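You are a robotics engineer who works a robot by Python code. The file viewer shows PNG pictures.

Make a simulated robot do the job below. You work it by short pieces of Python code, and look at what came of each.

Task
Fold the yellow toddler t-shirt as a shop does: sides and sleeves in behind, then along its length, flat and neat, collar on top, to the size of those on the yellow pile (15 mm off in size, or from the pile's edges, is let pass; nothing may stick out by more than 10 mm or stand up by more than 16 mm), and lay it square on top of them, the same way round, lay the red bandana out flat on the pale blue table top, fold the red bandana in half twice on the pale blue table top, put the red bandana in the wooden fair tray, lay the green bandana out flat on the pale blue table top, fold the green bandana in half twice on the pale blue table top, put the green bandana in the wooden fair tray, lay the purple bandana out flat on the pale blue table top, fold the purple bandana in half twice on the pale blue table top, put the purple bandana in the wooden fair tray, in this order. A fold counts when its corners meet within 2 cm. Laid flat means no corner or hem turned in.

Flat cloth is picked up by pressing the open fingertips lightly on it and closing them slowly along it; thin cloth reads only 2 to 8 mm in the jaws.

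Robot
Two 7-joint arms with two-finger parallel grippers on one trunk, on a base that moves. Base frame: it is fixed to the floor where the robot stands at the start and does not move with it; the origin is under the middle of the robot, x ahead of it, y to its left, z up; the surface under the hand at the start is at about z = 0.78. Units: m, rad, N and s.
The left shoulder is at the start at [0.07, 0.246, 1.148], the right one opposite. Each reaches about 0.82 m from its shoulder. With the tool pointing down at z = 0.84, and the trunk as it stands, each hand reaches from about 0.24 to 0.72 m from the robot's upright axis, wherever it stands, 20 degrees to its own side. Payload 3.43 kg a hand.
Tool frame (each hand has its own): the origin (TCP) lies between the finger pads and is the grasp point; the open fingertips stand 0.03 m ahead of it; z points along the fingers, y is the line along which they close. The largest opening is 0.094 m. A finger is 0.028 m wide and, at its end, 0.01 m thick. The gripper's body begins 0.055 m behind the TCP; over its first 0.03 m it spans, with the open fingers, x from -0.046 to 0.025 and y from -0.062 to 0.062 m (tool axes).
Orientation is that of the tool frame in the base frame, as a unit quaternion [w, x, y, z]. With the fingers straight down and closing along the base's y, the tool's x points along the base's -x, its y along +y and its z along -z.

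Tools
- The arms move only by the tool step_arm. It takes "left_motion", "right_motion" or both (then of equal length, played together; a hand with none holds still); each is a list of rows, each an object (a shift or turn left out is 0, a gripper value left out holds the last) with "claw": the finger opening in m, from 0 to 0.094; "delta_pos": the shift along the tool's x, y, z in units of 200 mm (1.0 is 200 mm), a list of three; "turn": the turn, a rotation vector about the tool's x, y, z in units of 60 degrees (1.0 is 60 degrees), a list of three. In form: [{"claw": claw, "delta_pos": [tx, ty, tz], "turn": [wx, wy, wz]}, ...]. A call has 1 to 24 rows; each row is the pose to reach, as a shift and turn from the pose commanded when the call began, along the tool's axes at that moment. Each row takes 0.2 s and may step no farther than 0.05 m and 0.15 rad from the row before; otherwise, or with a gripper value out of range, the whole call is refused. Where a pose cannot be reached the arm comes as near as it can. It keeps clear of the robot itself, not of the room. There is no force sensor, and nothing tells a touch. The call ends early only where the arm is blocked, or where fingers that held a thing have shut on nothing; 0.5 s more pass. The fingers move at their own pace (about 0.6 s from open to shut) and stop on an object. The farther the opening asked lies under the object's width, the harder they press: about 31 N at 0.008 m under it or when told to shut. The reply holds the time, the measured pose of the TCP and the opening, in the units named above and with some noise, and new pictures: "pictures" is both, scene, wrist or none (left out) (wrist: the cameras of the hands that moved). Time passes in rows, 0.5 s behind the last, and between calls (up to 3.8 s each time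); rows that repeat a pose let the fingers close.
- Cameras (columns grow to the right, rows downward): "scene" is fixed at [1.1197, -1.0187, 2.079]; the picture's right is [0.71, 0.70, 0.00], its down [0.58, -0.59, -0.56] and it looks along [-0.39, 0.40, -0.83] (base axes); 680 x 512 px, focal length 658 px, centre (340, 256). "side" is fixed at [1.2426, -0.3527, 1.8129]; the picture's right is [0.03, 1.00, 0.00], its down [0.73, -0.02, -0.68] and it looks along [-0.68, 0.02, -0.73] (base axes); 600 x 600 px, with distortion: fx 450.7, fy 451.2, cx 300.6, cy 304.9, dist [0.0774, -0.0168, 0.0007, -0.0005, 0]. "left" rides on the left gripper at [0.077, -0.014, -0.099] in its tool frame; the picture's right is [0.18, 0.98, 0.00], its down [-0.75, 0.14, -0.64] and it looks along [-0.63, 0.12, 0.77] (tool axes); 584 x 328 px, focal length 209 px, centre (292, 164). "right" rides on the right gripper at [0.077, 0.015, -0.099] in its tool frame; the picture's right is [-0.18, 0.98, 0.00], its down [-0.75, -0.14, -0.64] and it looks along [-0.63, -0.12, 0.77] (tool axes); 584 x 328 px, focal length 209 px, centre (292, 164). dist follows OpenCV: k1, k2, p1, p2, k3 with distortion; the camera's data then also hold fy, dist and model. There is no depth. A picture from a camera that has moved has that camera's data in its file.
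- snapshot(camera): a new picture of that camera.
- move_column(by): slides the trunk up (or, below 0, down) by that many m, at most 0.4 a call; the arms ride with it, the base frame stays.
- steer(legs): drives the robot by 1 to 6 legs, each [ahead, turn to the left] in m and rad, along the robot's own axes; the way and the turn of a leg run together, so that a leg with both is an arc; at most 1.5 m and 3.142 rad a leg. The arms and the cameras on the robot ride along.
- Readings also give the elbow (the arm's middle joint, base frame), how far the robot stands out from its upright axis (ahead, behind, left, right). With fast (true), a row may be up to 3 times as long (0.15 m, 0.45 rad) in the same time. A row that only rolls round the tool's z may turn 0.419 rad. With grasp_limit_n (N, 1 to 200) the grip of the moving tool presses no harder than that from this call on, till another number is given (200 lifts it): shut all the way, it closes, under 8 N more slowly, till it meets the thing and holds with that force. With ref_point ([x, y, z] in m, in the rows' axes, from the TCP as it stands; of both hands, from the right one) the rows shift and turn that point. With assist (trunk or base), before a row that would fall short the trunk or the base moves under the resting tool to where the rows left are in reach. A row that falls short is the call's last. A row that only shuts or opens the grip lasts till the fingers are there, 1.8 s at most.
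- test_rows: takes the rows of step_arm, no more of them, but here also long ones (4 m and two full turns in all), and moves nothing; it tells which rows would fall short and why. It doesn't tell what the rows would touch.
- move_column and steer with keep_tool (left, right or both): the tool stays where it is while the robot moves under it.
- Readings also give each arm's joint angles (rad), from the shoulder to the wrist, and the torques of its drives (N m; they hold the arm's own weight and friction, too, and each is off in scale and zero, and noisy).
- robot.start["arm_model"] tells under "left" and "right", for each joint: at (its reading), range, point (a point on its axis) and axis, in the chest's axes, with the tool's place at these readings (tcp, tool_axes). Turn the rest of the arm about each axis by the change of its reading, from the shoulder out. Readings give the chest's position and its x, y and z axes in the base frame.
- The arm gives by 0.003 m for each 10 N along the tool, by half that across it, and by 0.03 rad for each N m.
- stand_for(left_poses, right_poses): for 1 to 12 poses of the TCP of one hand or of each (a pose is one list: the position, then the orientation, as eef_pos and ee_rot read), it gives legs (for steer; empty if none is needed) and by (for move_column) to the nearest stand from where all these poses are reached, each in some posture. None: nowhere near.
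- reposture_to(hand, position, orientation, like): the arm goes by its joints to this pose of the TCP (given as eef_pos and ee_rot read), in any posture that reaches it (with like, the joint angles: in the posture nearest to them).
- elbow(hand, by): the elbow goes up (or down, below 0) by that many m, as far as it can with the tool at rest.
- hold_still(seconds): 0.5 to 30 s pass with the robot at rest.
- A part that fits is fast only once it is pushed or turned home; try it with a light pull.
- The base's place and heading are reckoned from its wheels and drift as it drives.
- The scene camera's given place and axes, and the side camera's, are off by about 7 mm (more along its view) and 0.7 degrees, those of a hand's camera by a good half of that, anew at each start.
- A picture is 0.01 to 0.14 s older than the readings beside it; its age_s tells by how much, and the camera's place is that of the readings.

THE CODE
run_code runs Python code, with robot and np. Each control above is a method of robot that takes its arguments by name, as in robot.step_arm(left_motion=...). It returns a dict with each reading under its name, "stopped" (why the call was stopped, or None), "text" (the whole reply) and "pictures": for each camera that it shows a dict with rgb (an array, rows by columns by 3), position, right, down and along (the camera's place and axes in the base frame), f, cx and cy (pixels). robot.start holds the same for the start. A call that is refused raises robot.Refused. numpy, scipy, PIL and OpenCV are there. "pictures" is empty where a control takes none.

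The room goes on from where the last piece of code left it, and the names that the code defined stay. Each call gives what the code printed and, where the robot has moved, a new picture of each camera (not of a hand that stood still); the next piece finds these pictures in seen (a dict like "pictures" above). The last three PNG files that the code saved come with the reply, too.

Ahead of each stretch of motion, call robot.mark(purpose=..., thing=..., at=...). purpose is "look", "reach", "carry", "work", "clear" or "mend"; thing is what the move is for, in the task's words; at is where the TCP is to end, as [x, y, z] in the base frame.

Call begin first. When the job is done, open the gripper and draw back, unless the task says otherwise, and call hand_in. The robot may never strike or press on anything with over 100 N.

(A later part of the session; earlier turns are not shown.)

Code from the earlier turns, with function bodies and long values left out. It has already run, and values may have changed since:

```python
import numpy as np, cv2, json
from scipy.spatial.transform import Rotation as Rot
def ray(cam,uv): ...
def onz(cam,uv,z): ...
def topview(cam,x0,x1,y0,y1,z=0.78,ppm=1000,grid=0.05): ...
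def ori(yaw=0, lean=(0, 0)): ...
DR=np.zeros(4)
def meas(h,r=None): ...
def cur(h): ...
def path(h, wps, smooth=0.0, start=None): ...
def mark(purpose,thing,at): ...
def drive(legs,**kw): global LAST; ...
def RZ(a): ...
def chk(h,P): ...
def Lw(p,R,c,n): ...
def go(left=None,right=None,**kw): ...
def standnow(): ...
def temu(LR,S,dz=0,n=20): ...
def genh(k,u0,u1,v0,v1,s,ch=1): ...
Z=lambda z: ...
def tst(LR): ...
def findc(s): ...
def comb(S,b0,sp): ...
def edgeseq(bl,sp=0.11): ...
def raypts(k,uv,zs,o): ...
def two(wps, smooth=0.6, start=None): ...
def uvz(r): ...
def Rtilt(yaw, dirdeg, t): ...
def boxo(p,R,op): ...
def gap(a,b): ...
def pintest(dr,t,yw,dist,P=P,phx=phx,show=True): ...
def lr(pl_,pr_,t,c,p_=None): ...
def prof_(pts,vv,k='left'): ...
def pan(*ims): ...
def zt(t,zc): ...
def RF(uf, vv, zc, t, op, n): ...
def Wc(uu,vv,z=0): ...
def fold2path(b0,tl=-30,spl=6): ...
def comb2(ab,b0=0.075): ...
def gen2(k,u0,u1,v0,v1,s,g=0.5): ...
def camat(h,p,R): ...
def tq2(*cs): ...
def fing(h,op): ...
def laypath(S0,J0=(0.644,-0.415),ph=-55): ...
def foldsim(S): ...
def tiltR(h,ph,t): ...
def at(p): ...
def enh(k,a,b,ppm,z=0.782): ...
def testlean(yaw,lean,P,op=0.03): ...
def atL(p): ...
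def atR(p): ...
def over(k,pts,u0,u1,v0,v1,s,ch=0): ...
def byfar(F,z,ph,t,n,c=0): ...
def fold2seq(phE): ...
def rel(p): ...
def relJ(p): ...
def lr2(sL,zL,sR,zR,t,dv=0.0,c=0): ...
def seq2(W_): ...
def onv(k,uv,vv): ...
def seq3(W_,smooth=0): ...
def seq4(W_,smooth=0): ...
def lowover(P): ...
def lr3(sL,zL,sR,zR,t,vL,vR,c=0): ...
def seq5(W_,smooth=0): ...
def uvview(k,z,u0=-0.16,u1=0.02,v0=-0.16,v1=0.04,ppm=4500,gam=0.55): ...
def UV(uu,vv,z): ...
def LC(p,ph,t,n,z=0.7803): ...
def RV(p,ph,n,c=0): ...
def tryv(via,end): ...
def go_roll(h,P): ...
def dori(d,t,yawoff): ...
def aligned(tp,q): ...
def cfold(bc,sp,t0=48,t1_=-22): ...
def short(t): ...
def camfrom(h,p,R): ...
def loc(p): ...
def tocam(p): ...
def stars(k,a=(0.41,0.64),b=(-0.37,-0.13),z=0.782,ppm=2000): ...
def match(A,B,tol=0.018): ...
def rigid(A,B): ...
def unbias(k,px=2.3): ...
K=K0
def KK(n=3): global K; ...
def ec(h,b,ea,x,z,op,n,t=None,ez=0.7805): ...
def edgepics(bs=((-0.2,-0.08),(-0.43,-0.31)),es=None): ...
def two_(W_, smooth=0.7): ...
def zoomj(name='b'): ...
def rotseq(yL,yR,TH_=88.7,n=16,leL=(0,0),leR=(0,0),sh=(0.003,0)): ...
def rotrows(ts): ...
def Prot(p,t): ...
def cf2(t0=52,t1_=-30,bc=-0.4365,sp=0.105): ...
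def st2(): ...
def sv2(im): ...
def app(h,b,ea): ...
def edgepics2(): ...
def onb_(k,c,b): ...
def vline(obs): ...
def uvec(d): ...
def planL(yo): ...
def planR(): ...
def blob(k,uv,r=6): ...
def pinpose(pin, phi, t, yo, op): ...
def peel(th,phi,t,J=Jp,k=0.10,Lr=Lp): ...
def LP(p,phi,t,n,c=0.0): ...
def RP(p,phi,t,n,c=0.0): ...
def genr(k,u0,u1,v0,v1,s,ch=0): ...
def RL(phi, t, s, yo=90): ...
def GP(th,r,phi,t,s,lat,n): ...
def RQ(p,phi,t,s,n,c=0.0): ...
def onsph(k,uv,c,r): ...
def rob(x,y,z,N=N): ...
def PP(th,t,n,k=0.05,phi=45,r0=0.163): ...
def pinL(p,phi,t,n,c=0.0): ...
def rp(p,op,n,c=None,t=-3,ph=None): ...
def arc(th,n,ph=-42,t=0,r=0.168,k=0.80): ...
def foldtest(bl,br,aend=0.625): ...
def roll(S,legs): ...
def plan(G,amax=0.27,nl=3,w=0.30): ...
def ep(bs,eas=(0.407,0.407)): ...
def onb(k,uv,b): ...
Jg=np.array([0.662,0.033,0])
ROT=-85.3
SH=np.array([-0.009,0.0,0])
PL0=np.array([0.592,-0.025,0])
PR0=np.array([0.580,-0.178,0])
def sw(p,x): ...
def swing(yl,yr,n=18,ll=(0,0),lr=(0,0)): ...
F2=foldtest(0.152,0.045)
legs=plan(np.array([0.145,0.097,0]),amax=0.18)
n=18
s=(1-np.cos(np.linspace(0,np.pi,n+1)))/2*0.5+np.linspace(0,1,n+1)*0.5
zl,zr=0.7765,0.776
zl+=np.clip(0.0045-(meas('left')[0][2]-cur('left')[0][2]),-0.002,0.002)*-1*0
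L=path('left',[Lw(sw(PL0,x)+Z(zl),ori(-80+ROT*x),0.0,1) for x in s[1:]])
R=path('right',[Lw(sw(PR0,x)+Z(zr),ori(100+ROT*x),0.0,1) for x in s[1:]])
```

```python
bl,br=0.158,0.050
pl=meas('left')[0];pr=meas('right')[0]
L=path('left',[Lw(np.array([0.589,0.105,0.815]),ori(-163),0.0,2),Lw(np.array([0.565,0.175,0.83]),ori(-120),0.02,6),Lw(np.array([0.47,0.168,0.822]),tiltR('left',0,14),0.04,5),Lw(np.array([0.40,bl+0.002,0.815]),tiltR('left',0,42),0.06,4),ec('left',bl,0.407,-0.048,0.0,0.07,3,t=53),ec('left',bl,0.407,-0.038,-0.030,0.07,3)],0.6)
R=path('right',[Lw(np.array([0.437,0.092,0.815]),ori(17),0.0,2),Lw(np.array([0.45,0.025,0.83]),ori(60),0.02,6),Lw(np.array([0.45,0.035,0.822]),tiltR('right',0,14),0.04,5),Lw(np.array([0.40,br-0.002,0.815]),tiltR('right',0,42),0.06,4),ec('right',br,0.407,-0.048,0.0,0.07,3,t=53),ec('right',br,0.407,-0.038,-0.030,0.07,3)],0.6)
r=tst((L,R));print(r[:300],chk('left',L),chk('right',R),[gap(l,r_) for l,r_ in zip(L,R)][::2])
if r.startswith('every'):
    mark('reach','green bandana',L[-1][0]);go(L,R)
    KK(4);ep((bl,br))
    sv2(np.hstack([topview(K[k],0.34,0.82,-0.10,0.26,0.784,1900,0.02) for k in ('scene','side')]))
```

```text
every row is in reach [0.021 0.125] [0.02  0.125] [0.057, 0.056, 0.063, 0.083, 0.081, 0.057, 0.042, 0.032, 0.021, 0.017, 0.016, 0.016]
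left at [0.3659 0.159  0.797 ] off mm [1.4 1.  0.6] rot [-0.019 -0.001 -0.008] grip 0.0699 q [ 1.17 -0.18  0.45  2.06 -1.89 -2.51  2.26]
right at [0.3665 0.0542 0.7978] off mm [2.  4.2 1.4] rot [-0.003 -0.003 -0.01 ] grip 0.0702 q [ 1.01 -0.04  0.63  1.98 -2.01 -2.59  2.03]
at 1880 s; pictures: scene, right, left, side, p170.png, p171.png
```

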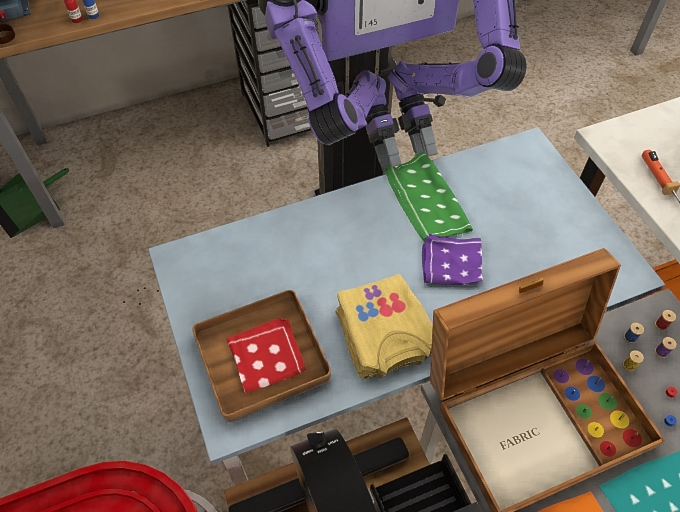

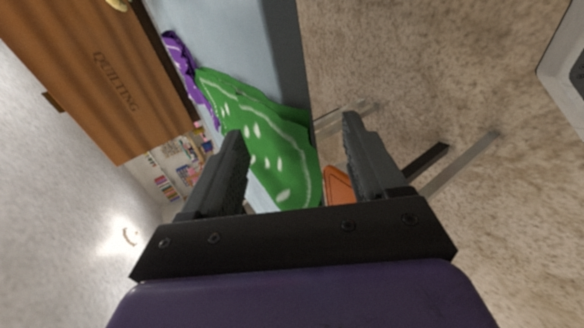

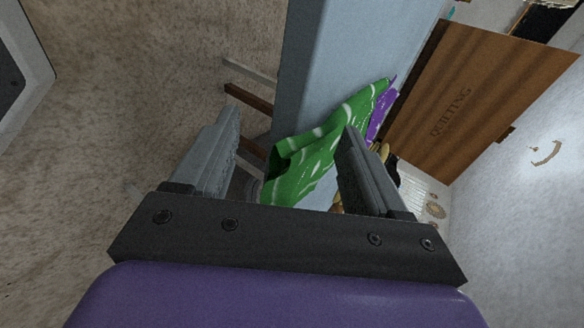

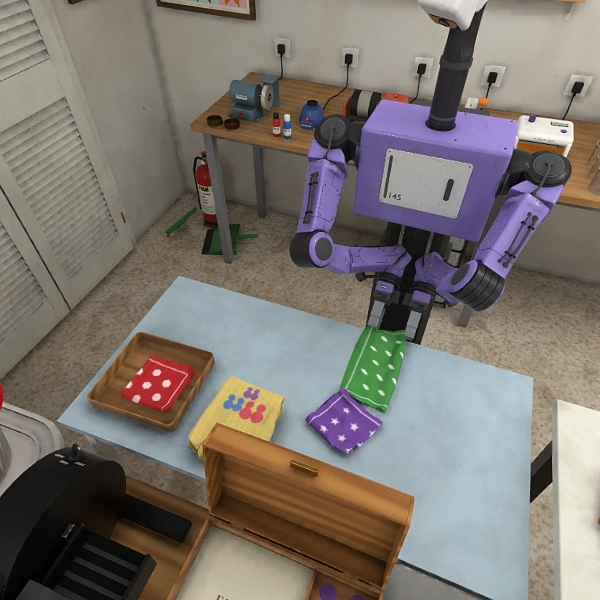

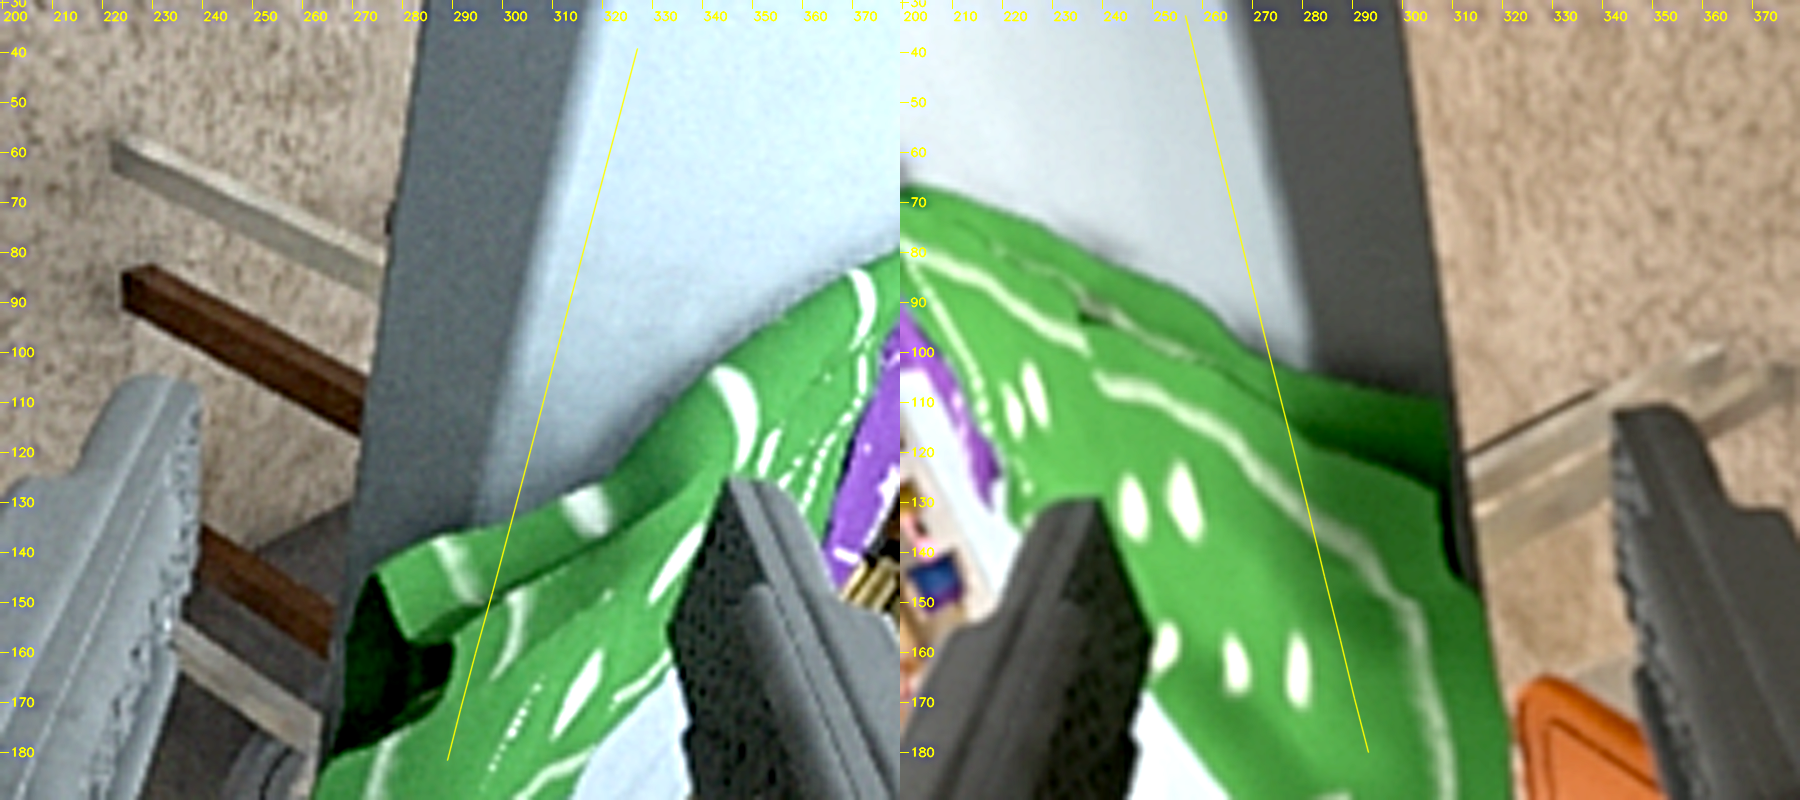

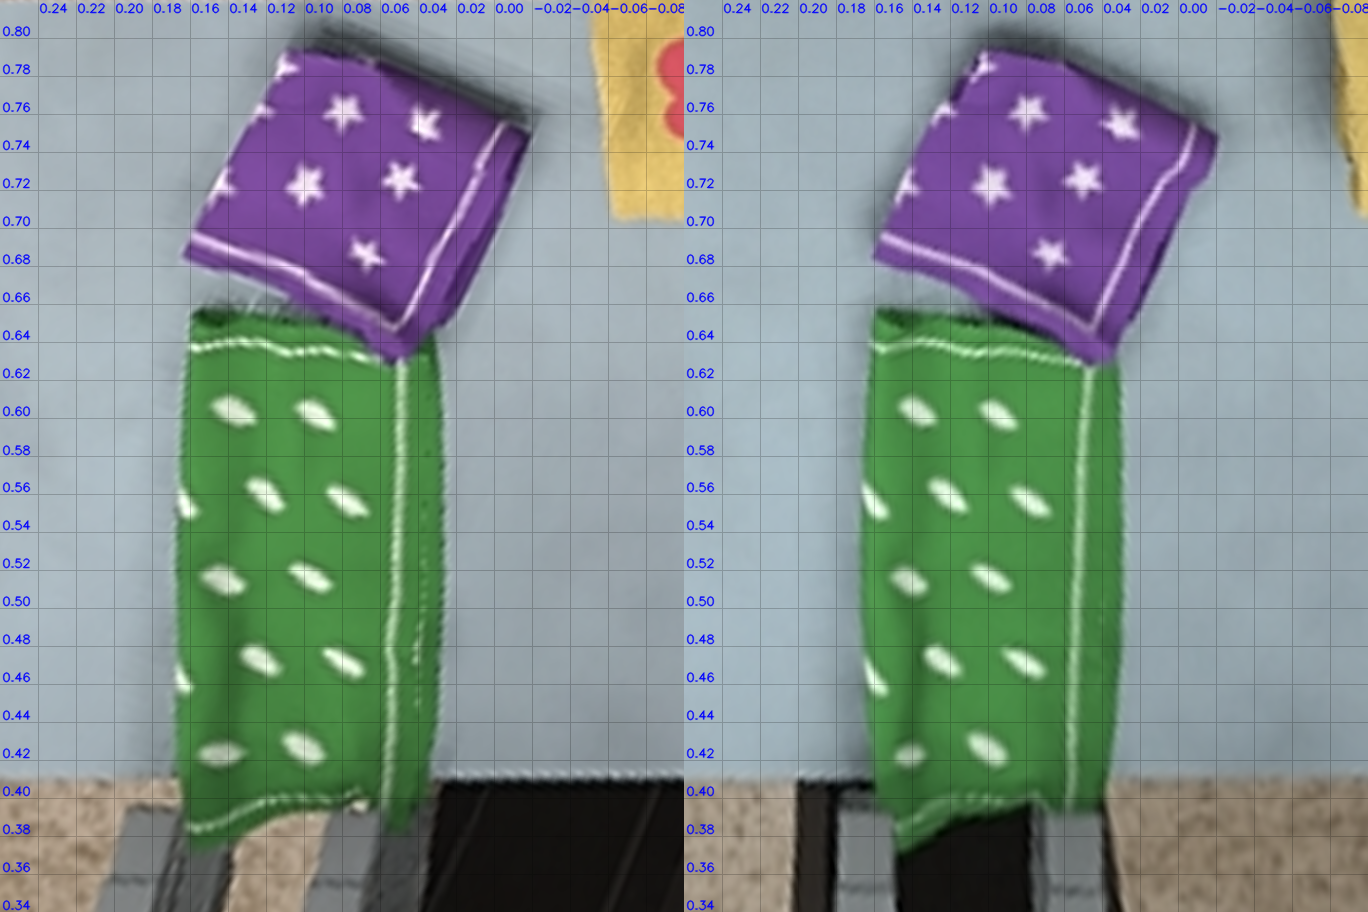

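```python
def ona(k,uv,a):
    r=ray(K[k],np.array(uv,float));c=K[k]['position'];return c+r*(a-c[0])/r[0]
for a_ in (0.378,0.384):print('loop end',np.round(ona('left',(275,144),a_),4),np.round(ona('left',(282,158),a_),4),np.round(ona('left',(268,175),a_),4),'| Y',np.round(ona('right',(308,108),a_),4),'X',np.round(ona('right',(306,127),a_),4))
for k,uv in(('left',(305,80)),('right',(279,80))):print(k,np.round(onz(K[k],np.array(uv,float),0.7785),4))
SPL=4.0
def TR(h,t,sp=None):
    sp=SPL if sp is None else sp
    return Rot.from_rotvec(np.array([0,-1.,0])*np.radians(t)).as_matrix()@Rot.from_rotvec(np.array([-1. if h=='left' else 1.,0,0])*np.radians(sp)).as_matrix()@ori(-90 if h=='left' else 90)
def ec2(h,b,ea,x,z,op,n,c=None,t=55):
    yf=np.array([np.cos(np.radians(t)),0,np.sin(np.radians(t))]);return Lw(np.array([ea+x,b,0.7805+z])+yf*op/2,TR(h,t),op if c is None else c,n)
def two2(W_,smooth=0.7):
    return path('left',[Lw(np.array(w[0:3]),TR('left',w[6]),w[7],w[8]) for w in W_],smooth),path('right',[Lw(np.array(w[3:6]),TR('right',w[6]),w[7],w[8]) for w in W_],smooth)
print(np.round(TR('left',55)[:,2],3),np.round(TR('right',55)[:,2],3))
bl,br,ea=0.145,0.049,0.4005
L=path('left',[ec2('left',bl,ea,-0.006,-0.028,0.07,4),ec2('left',bl,ea,-0.005,-0.005,0.05,3),ec2('left',bl,ea,-0.004,-0.0015,0.02,3),ec2('left',bl,ea,-0.004,-0.001,0.003,2,0.0),ec2('left',bl,ea,-0.004,-0.001,0.003,2,0.0)],0.0)
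R=path('right',[ec2('right',br,ea,-0.007,-0.031,0.07,4),ec2('right',br,ea,-0.006,-0.006,0.05,3),ec2('right',br,ea,-0.005,-0.0025,0.02,3),ec2('right',br,ea,-0.005,-0.002,0.003,2,0.0),ec2('right',br,ea,-0.005,-0.002,0.003,2,0.0)],0.0)
print(tst((L,R))[:300],min(gap(l,r_) for l,r_ in zip(L,R)))
W=[(0.40,bl,0.797,0.40,br,0.797,50,0.0,2),(0.424,bl,0.826,0.424,br,0.826,38,0.0,3),(0.465,bl,0.857,0.465,br,0.857,20,0.0,3),(0.517,bl,0.87,0.517,br,0.87,3,0.0,3),(0.568,bl,0.856,0.568,br,0.856,-12,0.0,3),(0.605,bl,0.824,0.605,br,0.824,-24,0.0,3),(0.625,bl,0.80,0.625,br,0.80,-31,0.0,3)]
L2,R2=two2(W,0);print(tst((L[-1:]+L2[1:],R[-1:]+R2[1:]))[:300])
```

```text
loop end [0.378  0.1537 0.776 ] [0.378  0.146  0.7838] [0.378  0.1227 0.7746] | Y [0.378  0.0327 0.7722] X [0.378  0.0446 0.7759]
loop end [0.384  0.1486 0.7721] [0.384  0.1405 0.7803] [0.384  0.1158 0.7706] | Y [0.384  0.0359 0.7682] X [0.384  0.0485 0.7721]
left [0.3949 0.1958 0.7785]
right [0.3963 0.0161 0.7785]
[ 0.817 -0.07  -0.572] [ 0.817  0.07  -0.572]
every row is in reach 0.016
every row is in reach
at 1880 s; pictures: scene, side
```

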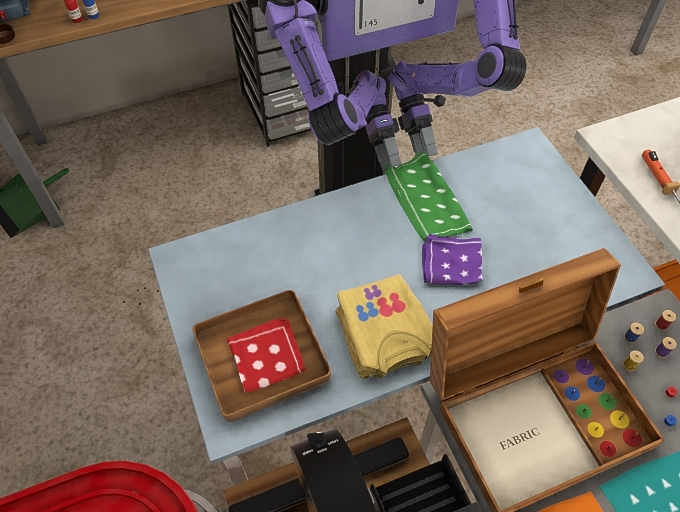

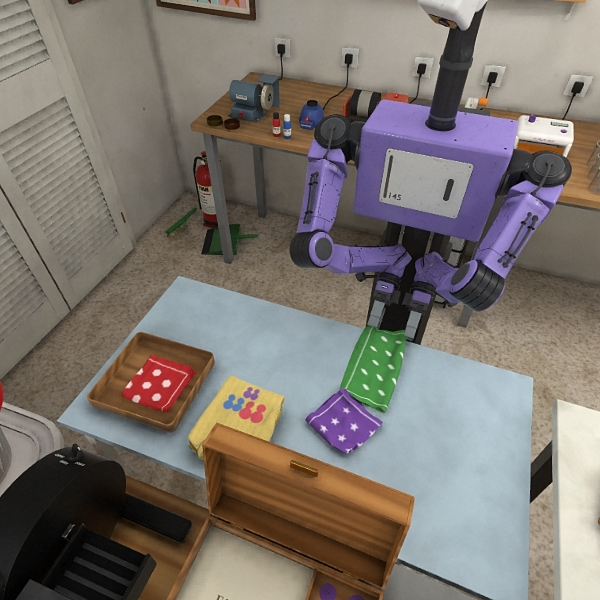

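```python
bl,br,ea=0.147,0.050,0.3955
L=path('left',[ec2('left',bl,ea,-0.006,-0.028,0.07,4),ec2('left',bl,ea,-0.005,-0.005,0.05,3),ec2('left',bl,ea,-0.004,-0.001,0.02,3),ec2('left',bl,ea,-0.004,-0.0005,0.003,2,0.0),ec2('left',bl,ea,-0.004,-0.0005,0.003,2,0.0)],0.0)
R=path('right',[ec2('right',br,ea,-0.007,-0.031,0.07,4),ec2('right',br,ea,-0.006,-0.006,0.05,3),ec2('right',br,ea,-0.005,-0.002,0.02,3),ec2('right',br,ea,-0.005,-0.0015,0.003,2,0.0),ec2('right',br,ea,-0.005,-0.0015,0.003,2,0.0)],0.0)
mark('reach','green bandana',L[-1][0]);go(L,R)
KK(3);ep((bl,br),(ea,ea))
sv2(np.hstack([genh('scene',370,450,130,200,10),genh('side',355,425,300,370,10)]))
```

```text
left at [0.3687 0.1509 0.7994] off mm [0.9 1.8 1. ] rot [-0.018 -0.001 -0.004] grip 0.0032 q [ 1.18 -0.18  0.44  2.07 -2.   -2.45  2.2 ]
right at [0.3695 0.0518 0.7995] off mm [2.6 3.9 2.1] rot [-0.008 -0.008 -0.009] grip 0.0029 q [ 1.07 -0.07  0.57  2.01 -2.09 -2.5   2.02]
at 1883 s; pictures: scene, right, left, side, p172.png, p173.png
```

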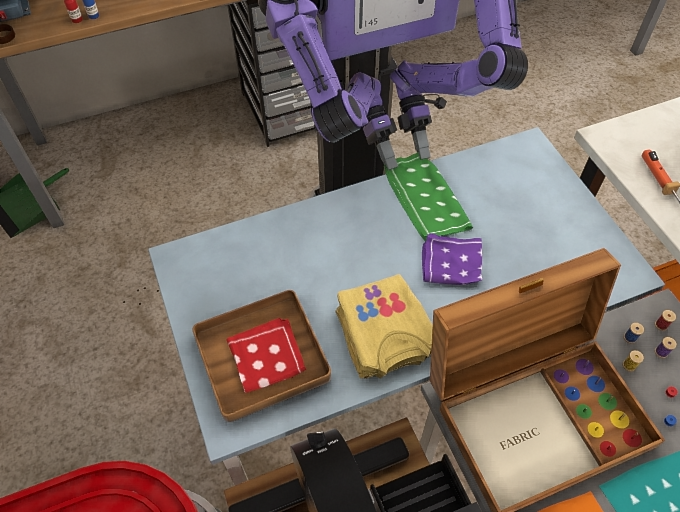

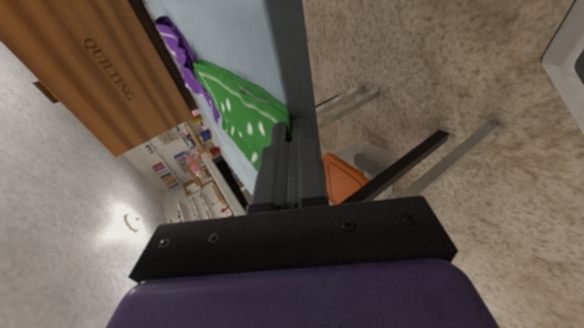

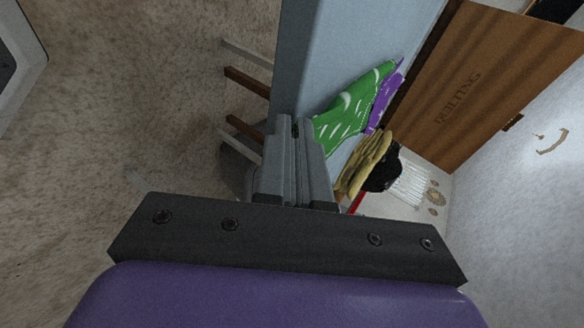

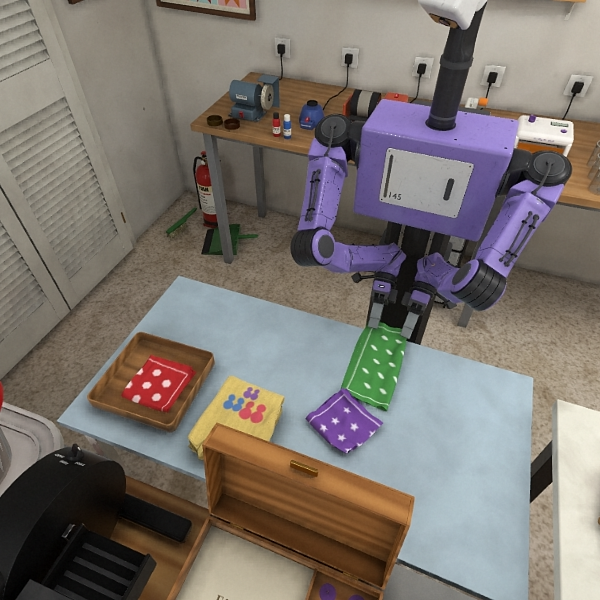

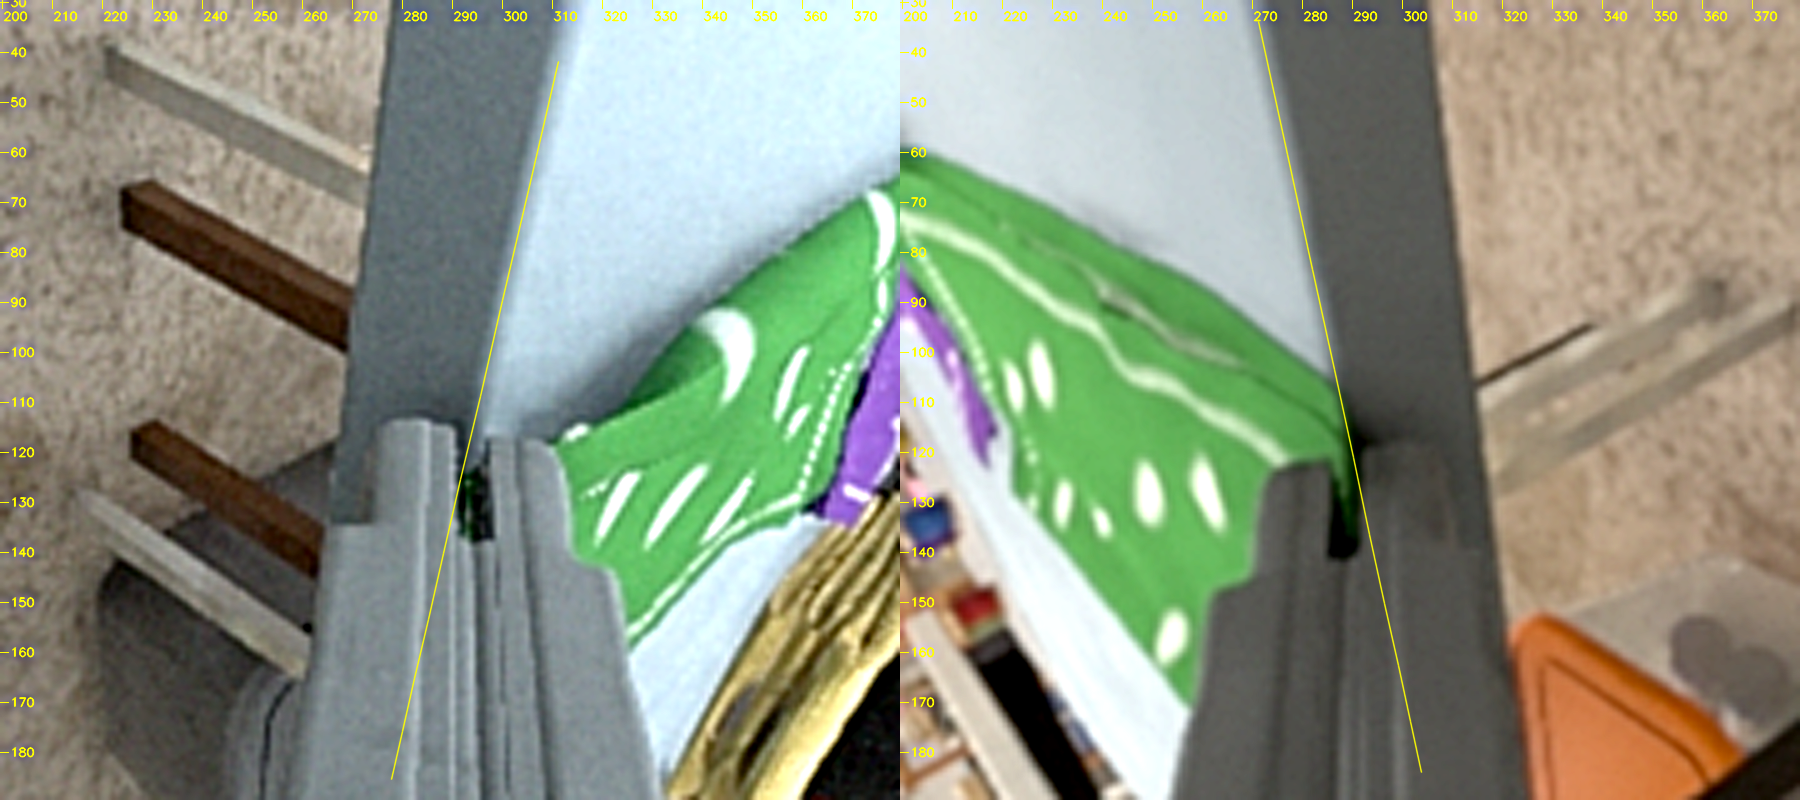

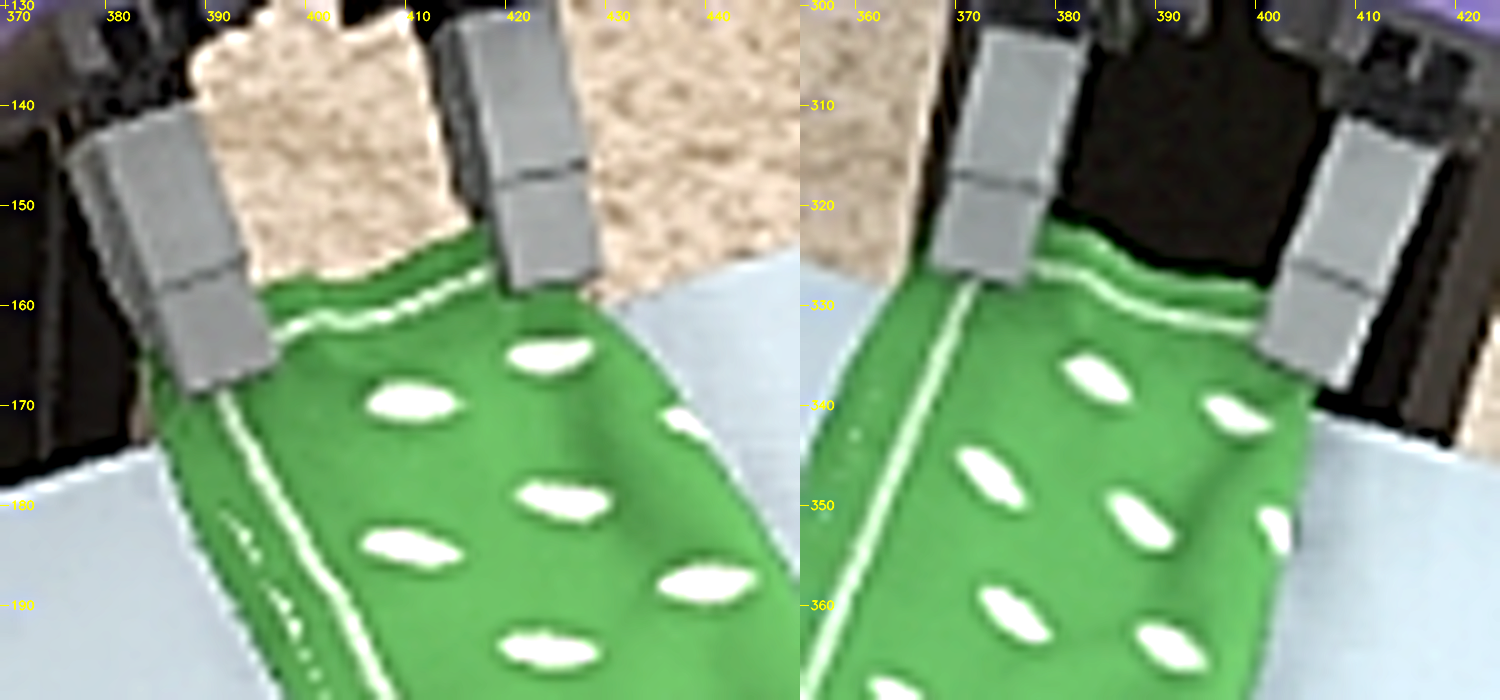

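```python
W=[(0.395,bl,0.797,0.395,br,0.797,50,0.0,2),(0.420,bl+0.001,0.826,0.420,br,0.826,38,0.0,3),(0.462,bl+0.002,0.857,0.460,br,0.857,20,0.0,3),(0.516,bl+0.003,0.872,0.511,br,0.871,3,0.0,3),(0.570,bl+0.003,0.858,0.561,br,0.857,-12,0.0,3),(0.608,bl+0.003,0.828,0.597,br,0.830,-24,0.0,3)]
L,R=two2(W,0.7);print(tst((L,R))[:200])
mark('work','green bandana',L[-1][0]);go(L,R)
KK(5)
sv2(np.hstack([genh('left',200,420,20,190,4),genh('right',170,390,20,190,4)]))
sv2(np.hstack([topview(K[k],0.48,0.72,-0.02,0.22,0.786,3300,0.02) for k in ('left','right')]))
sv2(np.hstack([topview(K[k],0.48,0.72,-0.02,0.22,0.786,3300,0.02) for k in ('scene','side')]))
```

```text
every row is in reach
left at [0.6204 0.1529 0.8563] off mm [0.3 0.9 1. ] rot [-0.014 -0.001 -0.002] grip 0.0029 q [ 1.56  0.19  0.89  1.17 -0.46 -1.4  -0.47]
right at [0.6107 0.0498 0.8594] off mm [1.6 1.9 2.1] rot [-0.005 -0.006 -0.007] grip 0.0026 q [ 1.44  0.21  1.12  1.17 -0.66 -1.53 -0.28]
at 1887 s; pictures: scene, right, left, side, p174.png, p175.png, p176.png
```

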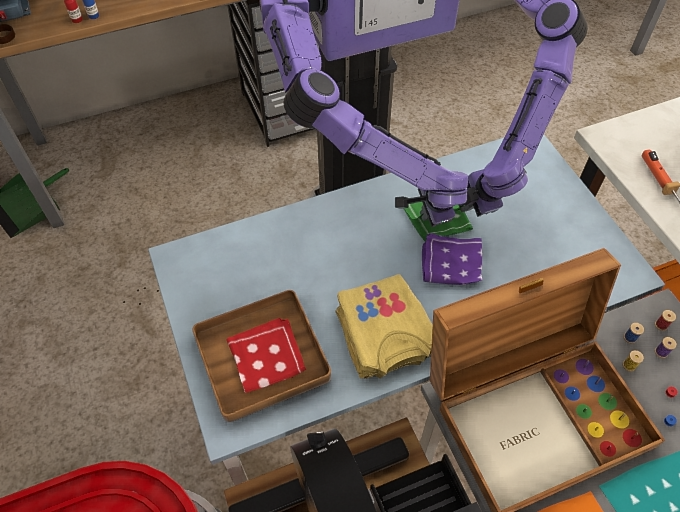

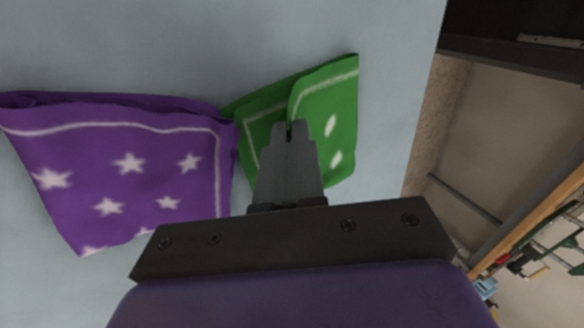

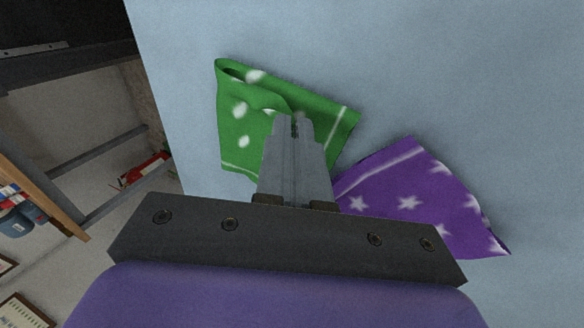

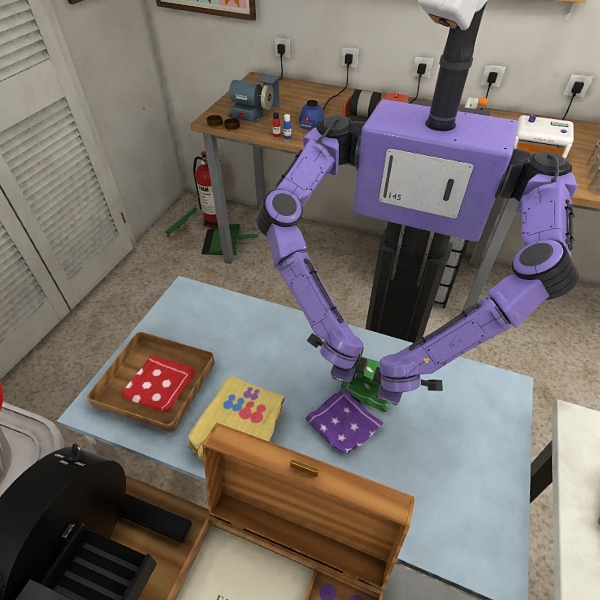

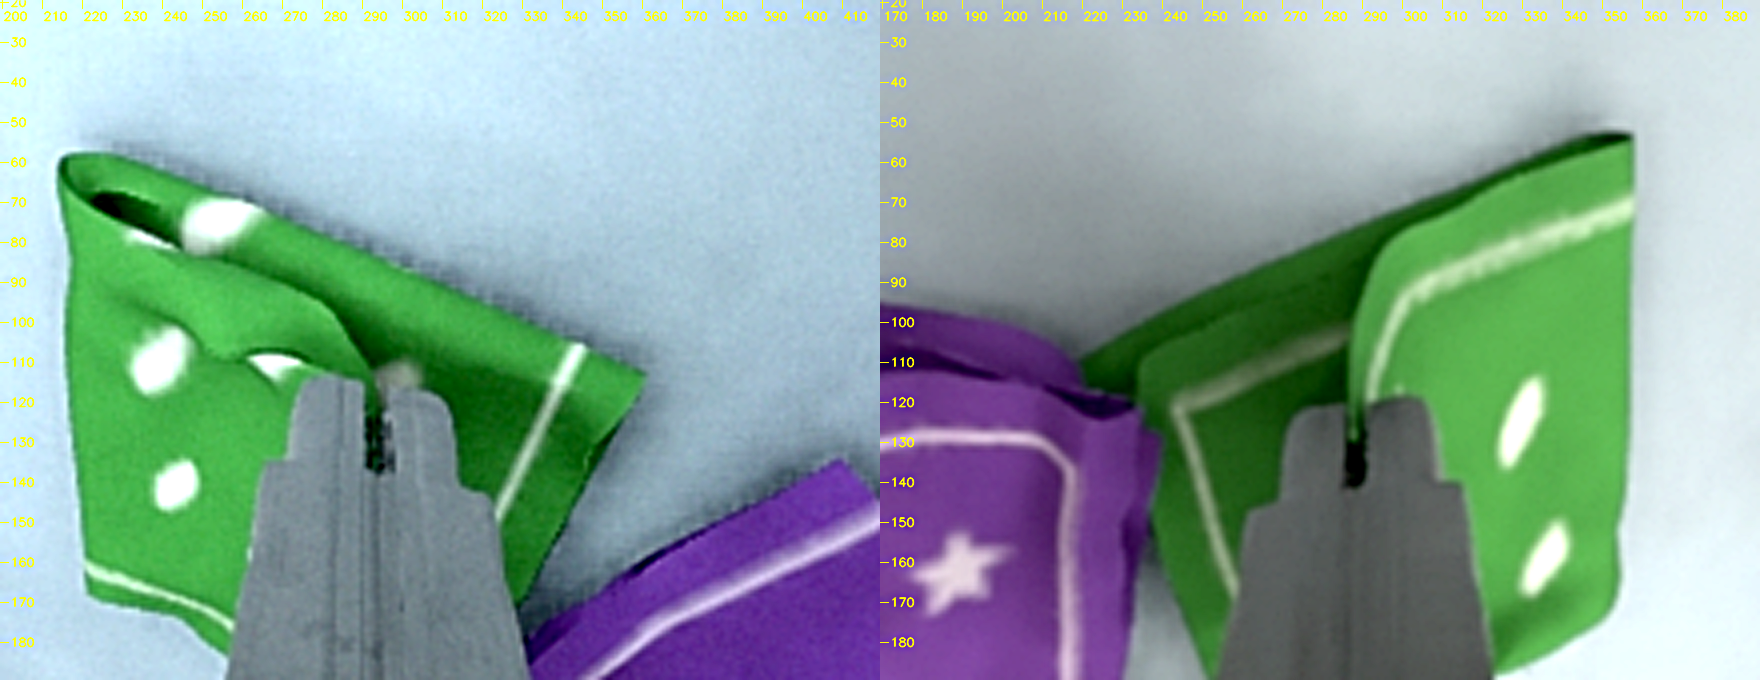

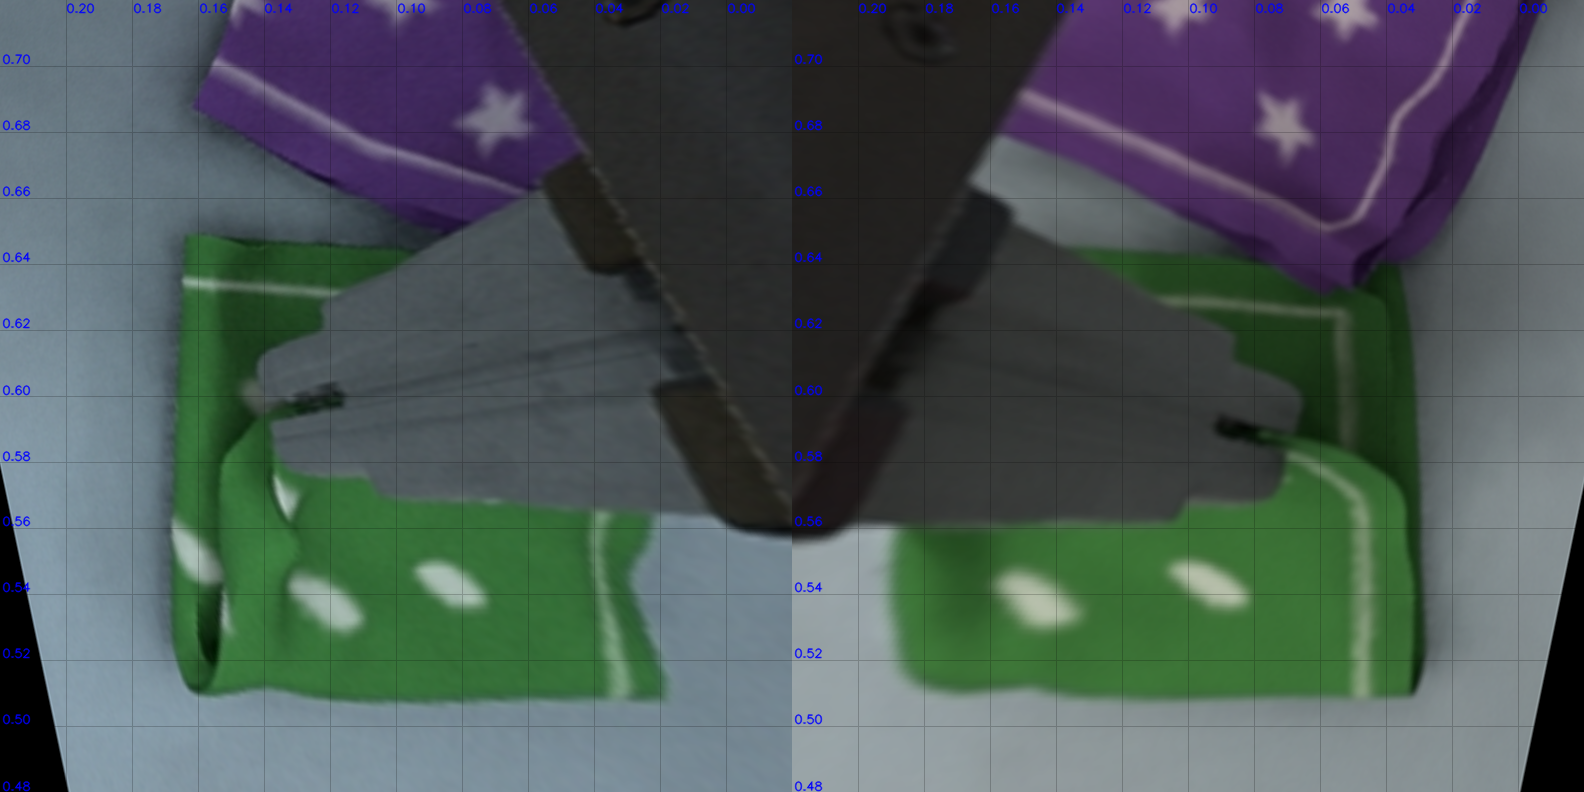

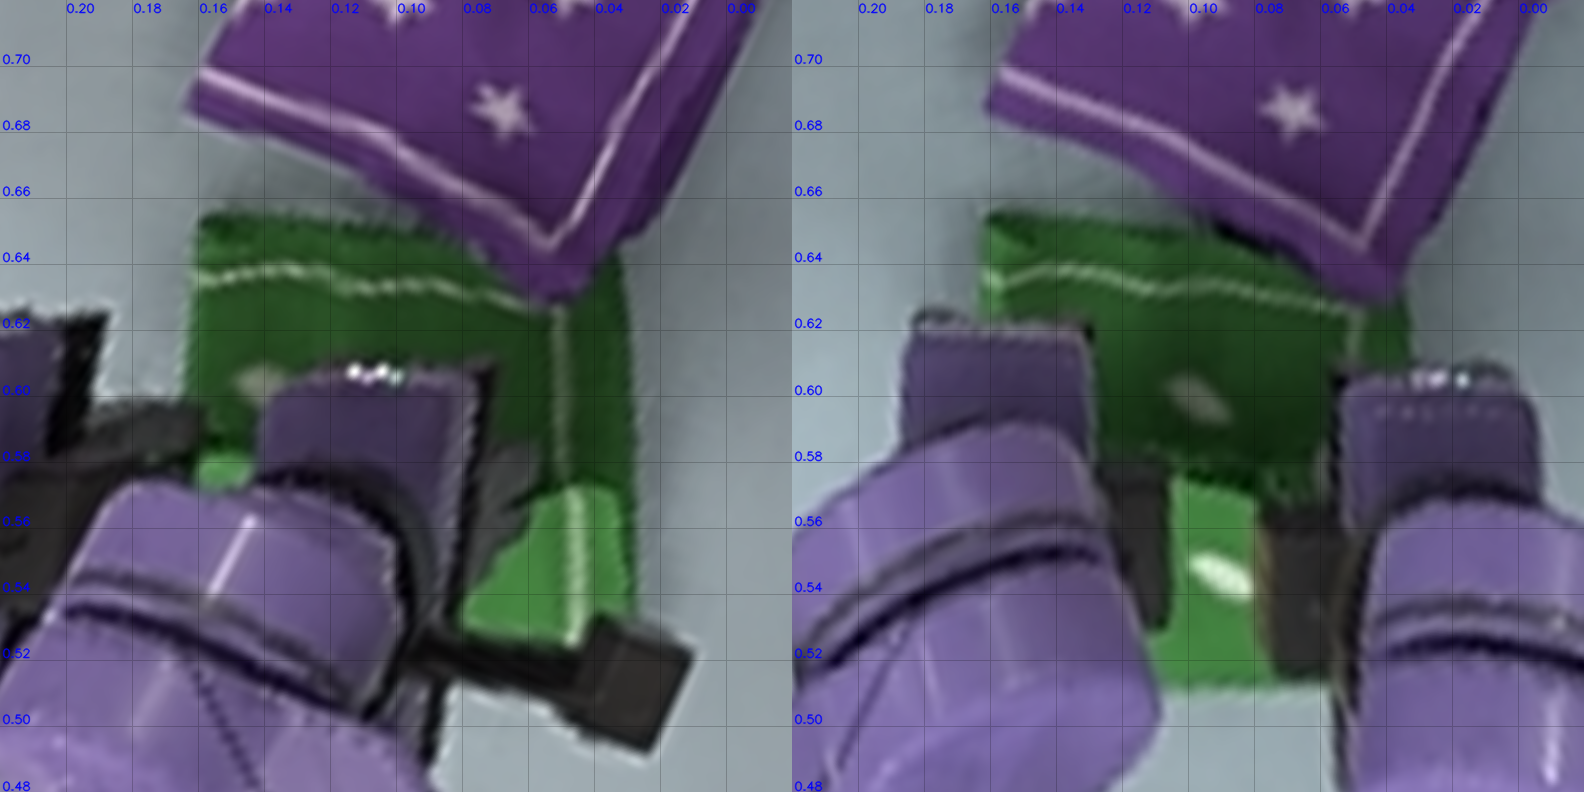

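```python
aL,aR,bL_,bR_=0.623,0.613,0.152,0.051
W=[(aL-0.004,bL_,0.818,aR-0.004,bR_,0.819,-28,0.0,2),(aL,bL_,0.801,aR,bR_,0.801,-31,0.0,3)]
L,R=two2(W,0.4);print(tst((L,R))[:200]);mark('work','green bandana',L[-1][0]);go(L,R)
W=[(aL+0.003,bL_,0.804,aR+0.003,bR_,0.804,-31,0.017,2),(aL+0.011,bL_,0.814,aR+0.011,bR_,0.815,-21,0.023,2),(aL+0.021,bL_+0.003,0.842,aR+0.021,bR_-0.003,0.842,-10,0.023,3),(aL+0.025,bL_+0.012,0.86,aR+0.025,bR_-0.012,0.86,-2,0.023,2)]
L,R=two2(W,0.4);mark('clear','green bandana',L[-1][0]);go(L,R)
KK(5)
sv2(np.hstack([genh('left',170,390,20,190,4),genh('right',200,420,20,190,4)]))
sv2(np.hstack([topview(K[k],0.48,0.72,-0.02,0.22,0.790,3300,0.02) for k in ('left','right')]))
sv2(np.hstack([genh('scene',395,495,180,295,8),genh('side',300,400,345,460,8)]))
```

```text
every row is in reach
left at [0.6391 0.1547 0.8275] off mm [0.7 0.6 0.8] rot [-0.017  0.    -0.004] grip 0.0029 q [ 1.38  0.04  0.92  0.75 -0.28 -1.68 -0.55]
right at [0.6308 0.0509 0.8283] off mm [2.4 2.  1.6] rot [-0.005  0.001 -0.006] grip 0.0026 q [ 1.29  0.02  1.14  0.71 -0.48 -1.76 -0.4 ]
left at [0.6509 0.167  0.8905] off mm [1.8 0.9 0.6] rot [-0.018 -0.004 -0.005] grip 0.0229 q [ 1.8   0.28  0.78  1.52 -0.87 -0.97 -0.36]
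right at [0.6408 0.0389 0.8913] off mm [1.7 2.  1.4] rot [-0.006  0.    -0.011] grip 0.0235 q [ 1.64  0.32  1.03  1.5  -1.06 -1.19 -0.14]
at 1891 s; pictures: scene, right, left, side, p177.png, p178.png, p179.png
```

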